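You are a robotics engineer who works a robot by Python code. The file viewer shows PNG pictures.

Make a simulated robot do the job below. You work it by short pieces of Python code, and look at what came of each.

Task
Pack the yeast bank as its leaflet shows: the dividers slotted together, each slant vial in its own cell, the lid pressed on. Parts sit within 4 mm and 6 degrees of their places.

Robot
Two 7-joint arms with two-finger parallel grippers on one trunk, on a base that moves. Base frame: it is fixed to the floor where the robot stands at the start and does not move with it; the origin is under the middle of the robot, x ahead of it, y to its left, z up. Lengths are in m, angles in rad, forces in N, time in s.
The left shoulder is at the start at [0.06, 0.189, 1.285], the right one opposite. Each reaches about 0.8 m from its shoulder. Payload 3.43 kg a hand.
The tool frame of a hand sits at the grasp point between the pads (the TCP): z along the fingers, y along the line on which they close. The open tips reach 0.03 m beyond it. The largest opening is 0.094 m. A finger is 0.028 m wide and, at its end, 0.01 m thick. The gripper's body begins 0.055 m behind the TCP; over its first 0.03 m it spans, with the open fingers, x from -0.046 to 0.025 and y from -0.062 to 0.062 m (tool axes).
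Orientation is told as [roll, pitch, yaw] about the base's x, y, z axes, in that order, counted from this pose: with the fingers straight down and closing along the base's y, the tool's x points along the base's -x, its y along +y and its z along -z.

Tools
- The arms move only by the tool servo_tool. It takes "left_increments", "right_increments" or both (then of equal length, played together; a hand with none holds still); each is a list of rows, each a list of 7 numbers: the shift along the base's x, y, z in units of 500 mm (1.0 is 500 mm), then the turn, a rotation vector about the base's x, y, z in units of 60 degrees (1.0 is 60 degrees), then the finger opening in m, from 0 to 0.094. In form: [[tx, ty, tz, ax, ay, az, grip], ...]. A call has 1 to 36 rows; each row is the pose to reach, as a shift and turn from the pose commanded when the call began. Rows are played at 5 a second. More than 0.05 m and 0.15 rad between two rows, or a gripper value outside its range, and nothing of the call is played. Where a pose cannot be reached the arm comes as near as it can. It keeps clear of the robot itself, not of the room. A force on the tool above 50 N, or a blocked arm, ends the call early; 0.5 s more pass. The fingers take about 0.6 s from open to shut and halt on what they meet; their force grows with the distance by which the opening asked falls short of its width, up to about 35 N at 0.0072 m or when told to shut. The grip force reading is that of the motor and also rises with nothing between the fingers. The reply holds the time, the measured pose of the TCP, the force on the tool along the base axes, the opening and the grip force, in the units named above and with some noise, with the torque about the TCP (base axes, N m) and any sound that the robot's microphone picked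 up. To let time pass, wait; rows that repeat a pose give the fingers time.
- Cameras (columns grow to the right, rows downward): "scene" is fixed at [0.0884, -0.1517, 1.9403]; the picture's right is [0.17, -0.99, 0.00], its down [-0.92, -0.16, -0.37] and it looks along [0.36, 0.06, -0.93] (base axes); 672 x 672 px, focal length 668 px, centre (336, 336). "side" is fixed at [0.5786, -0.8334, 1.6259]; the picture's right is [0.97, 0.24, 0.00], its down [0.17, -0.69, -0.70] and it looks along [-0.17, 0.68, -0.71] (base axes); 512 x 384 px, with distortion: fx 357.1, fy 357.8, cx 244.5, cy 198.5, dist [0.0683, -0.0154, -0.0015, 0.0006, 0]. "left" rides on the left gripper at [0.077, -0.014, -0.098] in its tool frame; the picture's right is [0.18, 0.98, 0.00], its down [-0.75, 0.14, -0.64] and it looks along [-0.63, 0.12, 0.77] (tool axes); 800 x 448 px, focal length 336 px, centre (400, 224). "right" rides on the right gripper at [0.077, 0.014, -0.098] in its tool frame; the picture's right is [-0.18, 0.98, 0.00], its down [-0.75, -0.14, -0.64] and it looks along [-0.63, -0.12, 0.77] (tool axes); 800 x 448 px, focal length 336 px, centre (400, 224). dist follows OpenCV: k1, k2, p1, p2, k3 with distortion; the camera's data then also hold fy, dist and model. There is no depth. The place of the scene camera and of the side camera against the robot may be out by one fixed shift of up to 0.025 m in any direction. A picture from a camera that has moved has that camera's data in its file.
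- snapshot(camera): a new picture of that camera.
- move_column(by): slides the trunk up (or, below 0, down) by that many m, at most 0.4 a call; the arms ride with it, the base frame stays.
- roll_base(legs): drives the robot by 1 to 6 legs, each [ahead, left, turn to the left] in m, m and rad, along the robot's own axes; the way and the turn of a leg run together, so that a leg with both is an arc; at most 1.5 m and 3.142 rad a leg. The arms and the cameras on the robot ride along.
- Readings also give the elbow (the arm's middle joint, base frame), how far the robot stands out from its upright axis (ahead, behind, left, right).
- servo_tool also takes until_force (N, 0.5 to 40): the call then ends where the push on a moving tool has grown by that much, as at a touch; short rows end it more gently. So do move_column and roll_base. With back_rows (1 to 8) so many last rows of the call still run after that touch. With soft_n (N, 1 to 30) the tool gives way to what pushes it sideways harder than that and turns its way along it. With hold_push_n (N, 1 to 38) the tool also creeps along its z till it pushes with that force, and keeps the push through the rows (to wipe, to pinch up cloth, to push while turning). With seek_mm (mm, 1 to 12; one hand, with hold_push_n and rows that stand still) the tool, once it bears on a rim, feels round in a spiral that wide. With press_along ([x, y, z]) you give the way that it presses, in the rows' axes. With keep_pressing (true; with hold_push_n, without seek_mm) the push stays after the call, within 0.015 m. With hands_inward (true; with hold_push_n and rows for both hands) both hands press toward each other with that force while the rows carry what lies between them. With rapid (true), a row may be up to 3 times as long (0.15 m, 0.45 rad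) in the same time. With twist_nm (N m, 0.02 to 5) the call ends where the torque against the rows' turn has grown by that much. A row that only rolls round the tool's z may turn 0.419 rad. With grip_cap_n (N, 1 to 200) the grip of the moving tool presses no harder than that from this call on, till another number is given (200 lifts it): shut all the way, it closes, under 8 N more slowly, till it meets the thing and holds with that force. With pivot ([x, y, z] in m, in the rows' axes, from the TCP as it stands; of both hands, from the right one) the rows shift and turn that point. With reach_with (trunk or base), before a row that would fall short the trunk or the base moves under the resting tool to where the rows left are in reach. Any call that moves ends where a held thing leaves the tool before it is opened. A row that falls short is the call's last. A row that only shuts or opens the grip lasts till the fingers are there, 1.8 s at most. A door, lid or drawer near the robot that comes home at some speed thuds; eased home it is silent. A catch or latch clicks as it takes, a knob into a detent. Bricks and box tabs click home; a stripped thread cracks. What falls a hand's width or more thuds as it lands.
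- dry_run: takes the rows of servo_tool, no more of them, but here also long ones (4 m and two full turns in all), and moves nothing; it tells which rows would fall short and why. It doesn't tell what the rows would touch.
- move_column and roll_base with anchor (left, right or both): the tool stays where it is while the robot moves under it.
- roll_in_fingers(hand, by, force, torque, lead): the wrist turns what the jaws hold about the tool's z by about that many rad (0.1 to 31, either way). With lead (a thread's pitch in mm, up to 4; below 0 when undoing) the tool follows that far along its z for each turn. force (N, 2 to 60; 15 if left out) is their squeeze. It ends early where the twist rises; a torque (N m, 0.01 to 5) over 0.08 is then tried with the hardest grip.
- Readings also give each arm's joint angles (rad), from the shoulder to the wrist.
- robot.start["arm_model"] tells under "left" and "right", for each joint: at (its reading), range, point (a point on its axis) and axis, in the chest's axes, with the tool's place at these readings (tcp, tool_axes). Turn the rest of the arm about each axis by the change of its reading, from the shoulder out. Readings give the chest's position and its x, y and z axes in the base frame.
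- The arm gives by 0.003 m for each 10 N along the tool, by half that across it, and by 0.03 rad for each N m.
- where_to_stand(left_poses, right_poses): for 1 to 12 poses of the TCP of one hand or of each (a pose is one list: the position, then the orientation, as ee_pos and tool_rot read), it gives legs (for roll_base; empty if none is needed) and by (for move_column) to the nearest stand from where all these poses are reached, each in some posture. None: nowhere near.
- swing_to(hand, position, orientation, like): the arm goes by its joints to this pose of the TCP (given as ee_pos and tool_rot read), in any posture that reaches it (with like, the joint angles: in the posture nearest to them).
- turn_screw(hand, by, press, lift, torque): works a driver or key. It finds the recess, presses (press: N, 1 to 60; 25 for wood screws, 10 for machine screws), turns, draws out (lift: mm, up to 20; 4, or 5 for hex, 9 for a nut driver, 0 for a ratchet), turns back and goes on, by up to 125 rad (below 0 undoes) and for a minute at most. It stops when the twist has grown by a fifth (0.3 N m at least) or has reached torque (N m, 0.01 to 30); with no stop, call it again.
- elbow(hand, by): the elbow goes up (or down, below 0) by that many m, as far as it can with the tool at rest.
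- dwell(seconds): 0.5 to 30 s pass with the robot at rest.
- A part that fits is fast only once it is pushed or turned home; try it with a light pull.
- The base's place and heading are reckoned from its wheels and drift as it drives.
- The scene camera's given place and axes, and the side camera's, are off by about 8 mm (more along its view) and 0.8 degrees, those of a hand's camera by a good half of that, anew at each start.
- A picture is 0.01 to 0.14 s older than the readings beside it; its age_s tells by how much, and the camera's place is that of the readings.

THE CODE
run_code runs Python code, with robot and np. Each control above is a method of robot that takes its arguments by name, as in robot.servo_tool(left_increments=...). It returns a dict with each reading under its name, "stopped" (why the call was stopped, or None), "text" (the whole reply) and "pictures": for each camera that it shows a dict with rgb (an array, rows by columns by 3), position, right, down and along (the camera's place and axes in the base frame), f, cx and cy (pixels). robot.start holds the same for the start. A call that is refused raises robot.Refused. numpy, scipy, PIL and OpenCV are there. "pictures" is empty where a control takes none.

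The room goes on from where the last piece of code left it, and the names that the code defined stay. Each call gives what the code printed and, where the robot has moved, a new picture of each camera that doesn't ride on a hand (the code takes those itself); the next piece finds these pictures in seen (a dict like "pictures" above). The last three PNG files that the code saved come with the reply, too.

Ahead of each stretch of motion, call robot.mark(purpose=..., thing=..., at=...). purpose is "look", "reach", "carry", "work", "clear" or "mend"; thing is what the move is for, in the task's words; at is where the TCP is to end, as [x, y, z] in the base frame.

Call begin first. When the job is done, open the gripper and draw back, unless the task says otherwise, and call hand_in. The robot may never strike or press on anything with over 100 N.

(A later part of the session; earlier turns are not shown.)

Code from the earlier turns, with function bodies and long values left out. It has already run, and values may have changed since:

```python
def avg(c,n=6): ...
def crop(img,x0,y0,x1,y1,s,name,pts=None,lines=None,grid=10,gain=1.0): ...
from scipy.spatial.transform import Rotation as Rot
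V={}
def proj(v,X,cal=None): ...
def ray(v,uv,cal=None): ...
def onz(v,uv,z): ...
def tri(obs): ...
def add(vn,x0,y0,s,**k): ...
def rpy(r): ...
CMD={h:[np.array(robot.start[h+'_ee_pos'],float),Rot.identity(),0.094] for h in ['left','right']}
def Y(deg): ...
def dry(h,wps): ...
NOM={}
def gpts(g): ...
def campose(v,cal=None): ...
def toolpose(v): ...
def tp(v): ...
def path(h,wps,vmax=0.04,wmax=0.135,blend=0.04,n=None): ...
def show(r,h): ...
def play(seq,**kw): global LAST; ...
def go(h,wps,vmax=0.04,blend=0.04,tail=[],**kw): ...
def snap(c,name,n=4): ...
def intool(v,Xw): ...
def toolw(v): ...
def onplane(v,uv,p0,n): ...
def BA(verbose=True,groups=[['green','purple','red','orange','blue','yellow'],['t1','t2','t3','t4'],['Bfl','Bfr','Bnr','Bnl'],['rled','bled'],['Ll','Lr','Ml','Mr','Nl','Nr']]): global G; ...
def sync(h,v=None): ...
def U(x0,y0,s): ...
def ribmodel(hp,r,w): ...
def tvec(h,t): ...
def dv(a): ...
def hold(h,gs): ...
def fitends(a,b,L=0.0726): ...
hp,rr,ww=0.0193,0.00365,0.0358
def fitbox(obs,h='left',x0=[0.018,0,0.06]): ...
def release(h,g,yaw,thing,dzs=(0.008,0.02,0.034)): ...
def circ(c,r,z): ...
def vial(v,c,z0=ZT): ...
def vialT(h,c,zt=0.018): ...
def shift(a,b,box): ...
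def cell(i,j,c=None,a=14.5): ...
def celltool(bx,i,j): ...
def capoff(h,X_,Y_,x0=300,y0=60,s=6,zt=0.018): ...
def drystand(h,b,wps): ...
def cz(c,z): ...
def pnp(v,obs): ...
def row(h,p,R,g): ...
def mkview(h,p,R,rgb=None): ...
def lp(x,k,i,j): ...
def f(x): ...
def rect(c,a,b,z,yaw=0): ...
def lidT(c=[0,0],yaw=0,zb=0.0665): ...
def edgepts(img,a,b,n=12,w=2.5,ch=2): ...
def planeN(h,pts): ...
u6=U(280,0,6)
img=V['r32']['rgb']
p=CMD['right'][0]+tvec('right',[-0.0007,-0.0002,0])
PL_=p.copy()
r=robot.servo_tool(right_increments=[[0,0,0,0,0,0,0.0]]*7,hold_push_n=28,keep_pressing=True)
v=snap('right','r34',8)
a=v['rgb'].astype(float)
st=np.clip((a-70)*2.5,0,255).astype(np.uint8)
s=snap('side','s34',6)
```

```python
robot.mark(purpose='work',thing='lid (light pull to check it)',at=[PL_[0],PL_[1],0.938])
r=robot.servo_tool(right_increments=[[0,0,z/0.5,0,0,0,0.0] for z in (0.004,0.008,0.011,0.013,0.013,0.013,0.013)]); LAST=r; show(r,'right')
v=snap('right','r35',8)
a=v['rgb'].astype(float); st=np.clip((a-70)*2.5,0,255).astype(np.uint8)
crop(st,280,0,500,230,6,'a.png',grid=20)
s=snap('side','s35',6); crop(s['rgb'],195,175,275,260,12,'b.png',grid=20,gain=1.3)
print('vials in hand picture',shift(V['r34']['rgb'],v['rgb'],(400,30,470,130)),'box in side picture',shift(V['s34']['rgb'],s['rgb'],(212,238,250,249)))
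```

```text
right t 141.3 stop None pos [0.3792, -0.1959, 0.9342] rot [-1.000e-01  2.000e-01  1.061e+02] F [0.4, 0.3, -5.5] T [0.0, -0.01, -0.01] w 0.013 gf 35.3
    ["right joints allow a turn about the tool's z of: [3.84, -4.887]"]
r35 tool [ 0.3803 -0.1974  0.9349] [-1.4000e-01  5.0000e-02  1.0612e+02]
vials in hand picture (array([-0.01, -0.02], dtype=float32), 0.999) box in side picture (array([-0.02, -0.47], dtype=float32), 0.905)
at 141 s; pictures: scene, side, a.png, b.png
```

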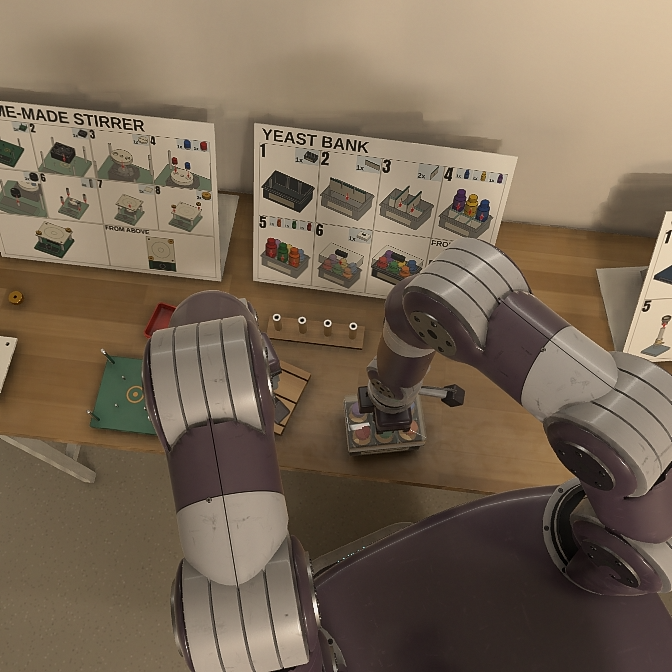

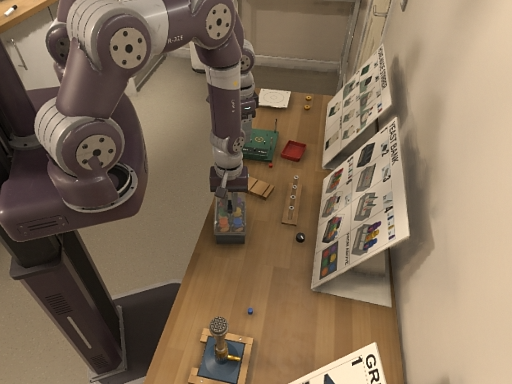

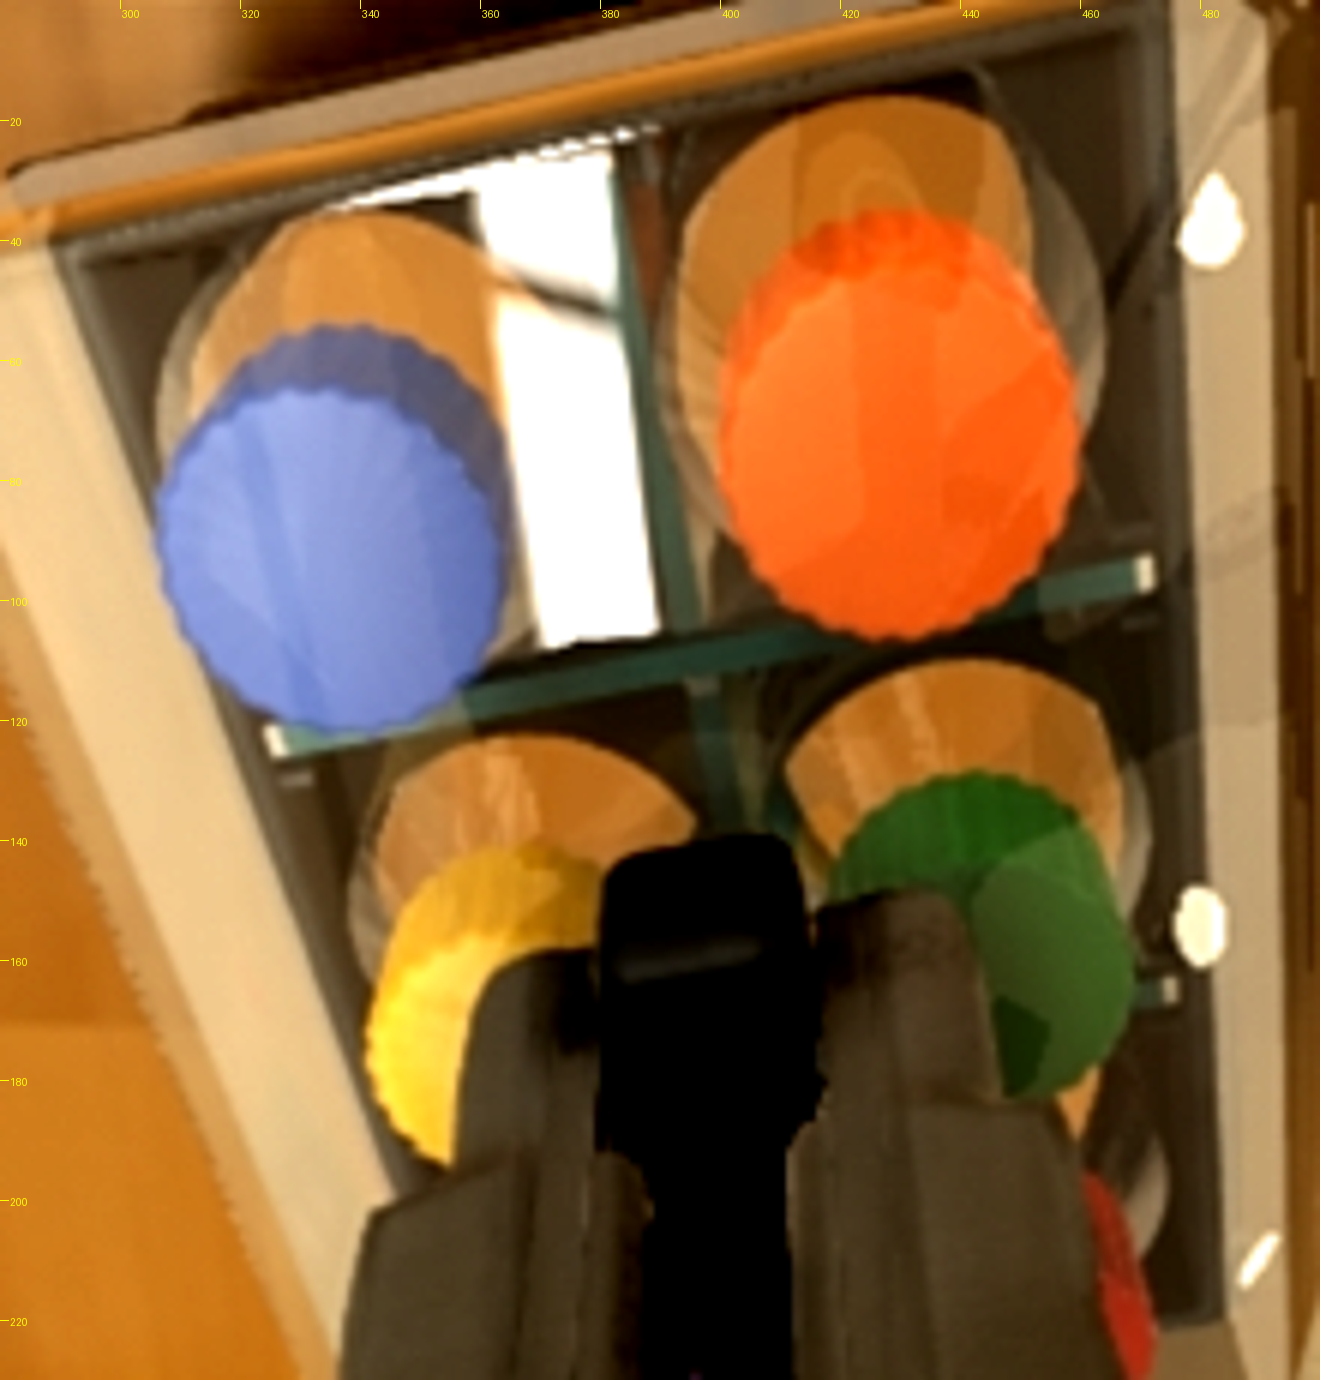

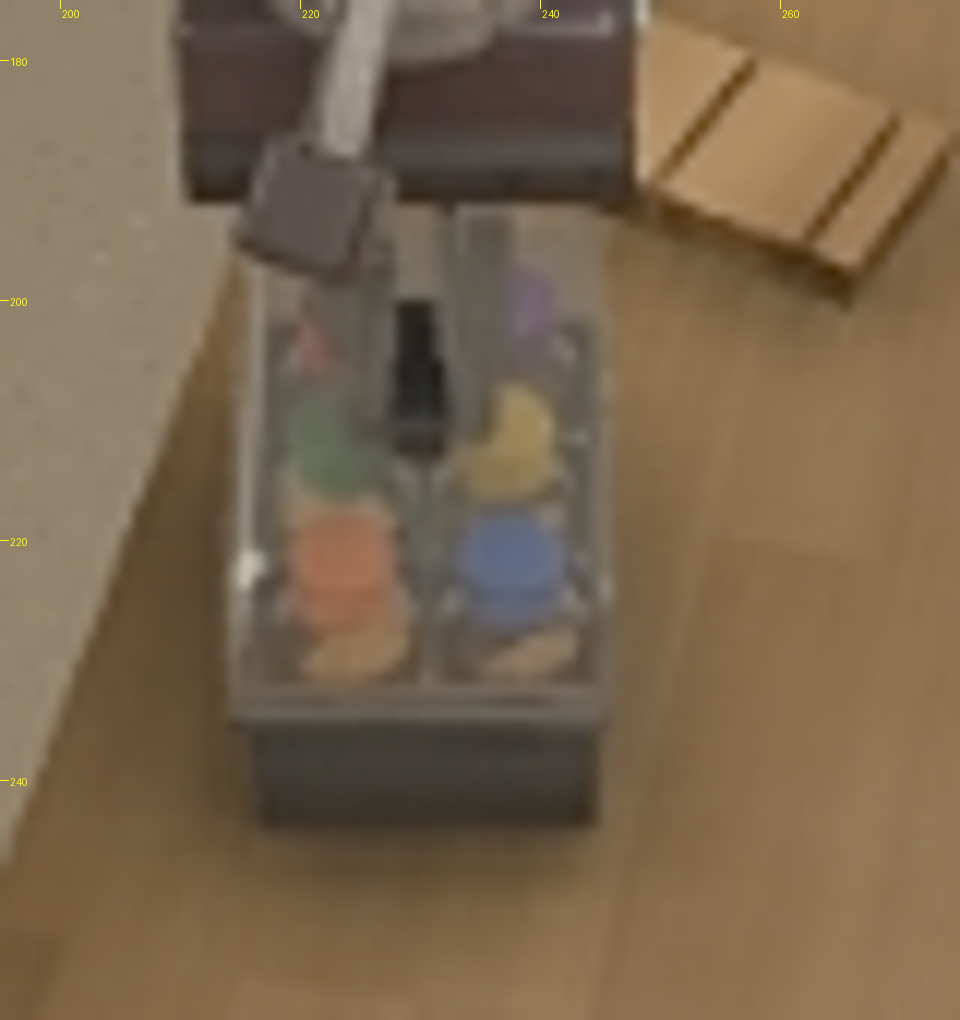

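```python
u9=U(180,0,4); u22=U(250,0,4); u25=U(150,20,4); u7=U(260,0,4)
b9=fitbox([((ww,-hp-rr),u9(480,117)),((ww,-hp+rr),u9(577,137)),((ww,hp-rr),u9(980,220)),((ww,hp+rr),u9(1069,240)),((rr,-hp-ww),u9(107,447)),((-rr,-hp-ww),u9(122,527)),((rr,hp+ww),u9(1296,658)),((-rr,hp+ww),u9(1268,719)),((-ww,-hp-rr),u9(482,851)),((-ww,-hp+rr),u9(550,861))],x0=[0.018,-0.02,0.01])
b22=fitbox([((ww,-hp+rr),u22(797,481)),((ww,hp-rr),u22(1089,428)),((ww,hp+rr),u22(1160,416)),((rr,hp+ww),u22(1420,632)),((-rr,hp+ww),u22(1408,685)),((-ww,hp+rr),u22(1123,917))],h='right',x0=[-0.018,0.04,0.045])
def boxray(h,b,uv):
    p,d=ray(NOM[h],uv); Ri=Rot.from_rotvec(b[3:]).inv(); return Ri.apply(p-b[:3]),Ri.apply(d)
def tri2(rs):
    A=np.zeros((3,3));bb=np.zeros(3)
    for p,d in rs: M=np.eye(3)-np.outer(d,d); A+=M; bb+=M@p
    return np.round(np.linalg.solve(A,bb)*1000,1)
print('ledge top corner',tri2([boxray('left',b9,u9(1548,222)),boxray('right',b22,u22(1546,258))]))
print('rim inner corner',tri2([boxray('left',b9,u9(1468,303)),boxray('right',b22,u22(1505,346))]))
b35=fitbox([((hp+ww,rr),u6(648,158)),((hp-rr,-ww),u6(297,779)),((hp-rr,ww),u6(1138,622)),((hp+rr,ww),u6(1132,531)),((hp,-0.0363),u6(275,742)),((hp,0.0363),u6(1144,573)),((-hp,0.0363),u6(1171,990))],h='right',x0=[0.0,0.0,0.07])
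for n,q in dict(blue=(330,560),orange=(900,455)).items(): print(n,np.round((onz(NOM['right'],u6(*q),b35[2]-0.0275)-b35[:3])*1000,1))
```

```text
box in tool [ 17.29 -18.74  11.64] [ 0.09 -0.11  0.03] [-0.  -0.1  0.2  0.  -0.2  0.3 -0.  -0.   0.1  0.4 -0.1 -0.3  0.2 -0.3
  0.2  0.1 -0.1 -0.1 -0.2 -0.1  0.1 -0.1]
box in tool [-18.27  39.17  46.18] [-0.19 -0.06 -0.01] [ 0.1 -0.   0.1  0.1 -0.1 -0.   0.  -0.1  0.1 -0.2 -0.2  0.2 -0.2 -0.1]
ledge top corner [43.6 61.3  3.4]
rim inner corner [38.2 54.7 -3.9]
box in tool [-0.42 -0.13 66.45] [-0.06  0.02 -0.29] [-0.1  0.3 -0.2  0.2  0.3 -0.4  0.3 -0.3  0.2 -0.2 -0.1  0.1 -0.4  0.3
 -0.1  0. ]
blue [ 40.7 -20.4 -27.5]
orange [ 40.2  17.5 -27.5]
at 141 s; pictures: none, as the robot has not moved
```

```python
CMD['right']=[cz(PL_,0.937),Y(105),0.0]; p=CMD['right'][0].copy()
robot.mark(purpose='carry',thing='yeast bank (set back down after the pull)',at=[p[0],p[1],0.9325])
r=play({'right':[(p+[0,0,dz],Y(105),0.0) for dz in (-0.002,-0.004,-0.005)]})
assert r['right_contact_force'][2]>-3
p=CMD['right'][0].copy()
robot.mark(purpose='clear',thing='lid',at=[0.47,-0.38,1.08])
s0=hold('right',[0.03,0.04]); keep=CMD['right']; CMD['right']=[p,Y(105),0.04]
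s1=path('right',[(cz(p,1.01),105,0.045),([0.47,-0.38,1.08],60,0.06)],vmax=0.035,blend=0.035); CMD['right']=keep
r=play({'right':s0+s1})
s=snap('scene','cend',6); crop(s['rgb'],320,380,440,470,10,'a.png',grid=20,gain=1.3)
s2=snap('side','send',6); crop(s2['rgb'],195,175,275,260,12,'b.png',grid=20,gain=1.3)
for nm,bb in dict(leaflet=(260,130,420,280),tubes=(290,310,365,350),knob=(380,310,402,332),bluebit=(517,380,533,395)).items():
    try: print(nm,shift(V['scene0']['rgb'],s['rgb'],bb))
    except Exception as e: print(nm,'hidden')
```

```text
right t 142.2 stop None pos [0.3801, -0.1971, 0.9328] rot [-1.000e-01  2.000e-01  1.059e+02] F [-1.1, 1.3, 1.0] T [0.01, -0.03, -0.02] w 0.013 gf 35.3
    ["right joints allow a turn about the tool's z of: [3.84, -4.887]"]
right t 145.5 stop None pos [0.4716, -0.3715, 1.0802] rot [ 0.1  0.  61.2] F [1.2, 0.5, -0.5] T [0.0, 0.01, -0.01] w 0.059 gf 0.1
    ["right joints allow a turn about the tool's z of: [3.665, -2.094]"]
leaflet (array([ 0.09, -0.13], dtype=float32), 0.975)
tubes (array([-0.06, -0.26], dtype=float32), 0.94)
knob (array([-0.11, -0.15], dtype=float32), 0.971)
bluebit (array([-0.07, -0.19], dtype=float32), 0.918)
at 146 s; pictures: scene, side, a.png, b.png
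```

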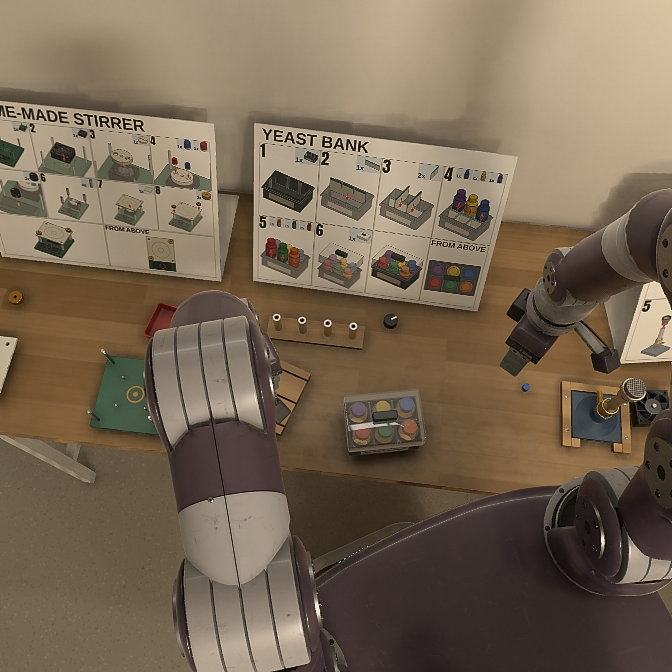

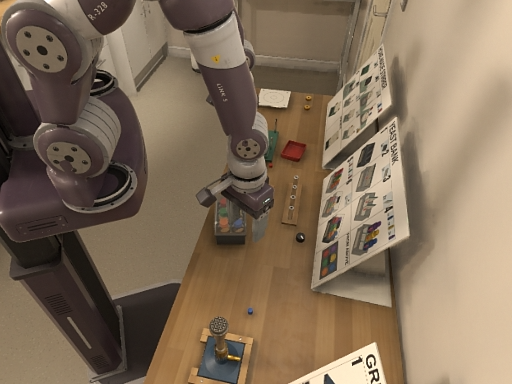

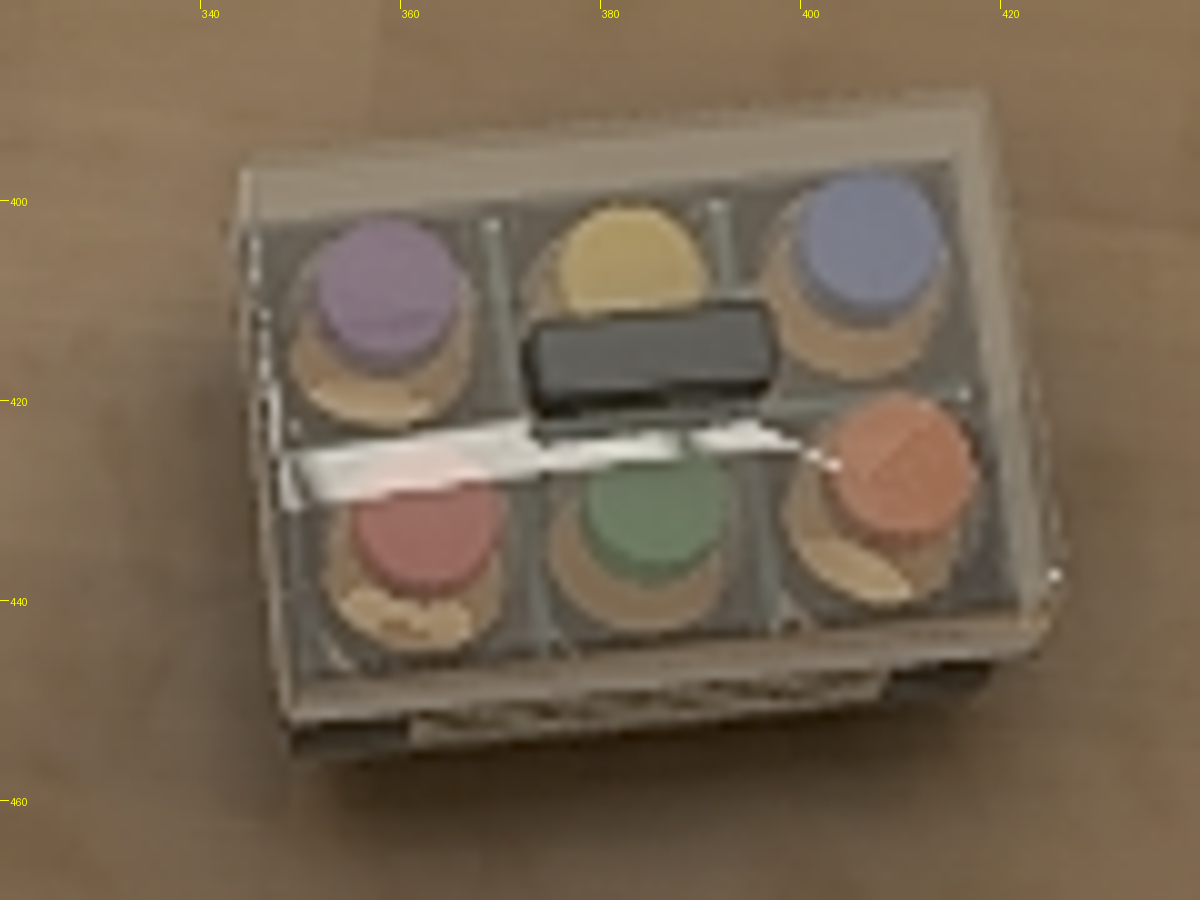

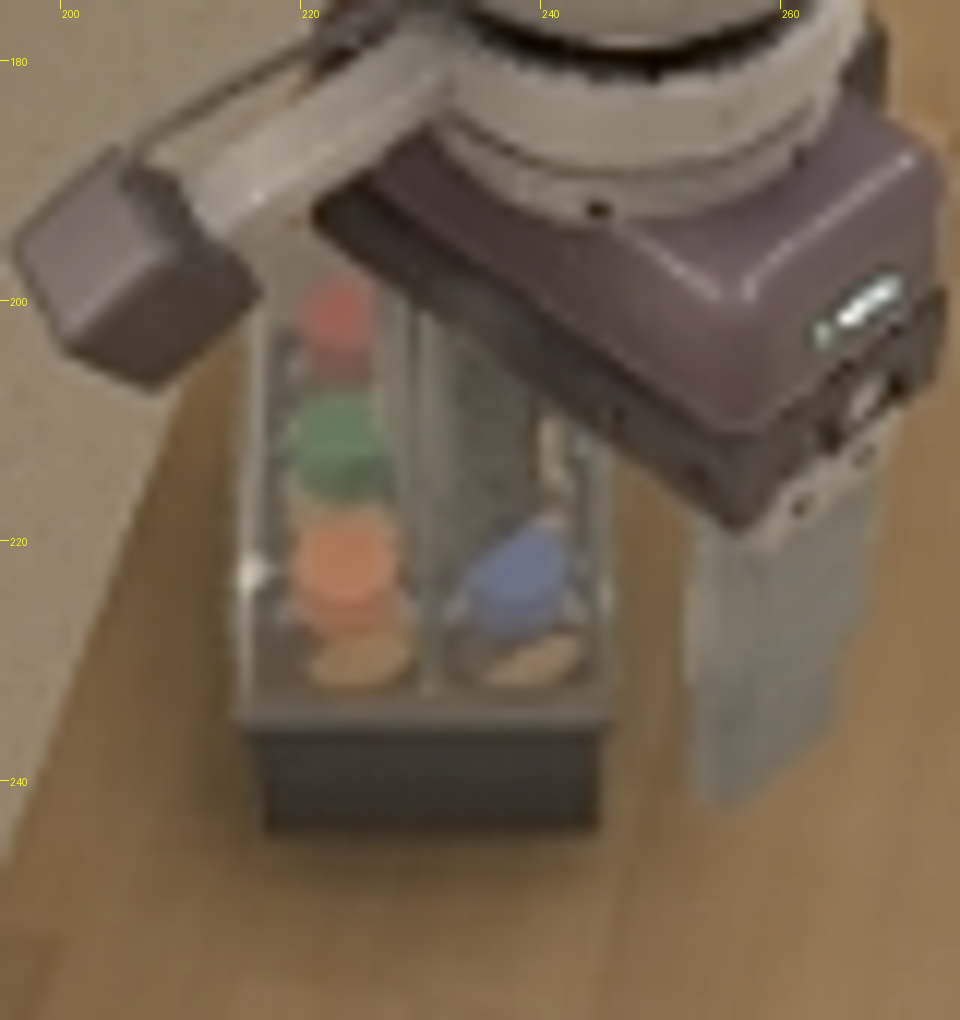

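Request:
hand_in()

```text
Handed in.
```

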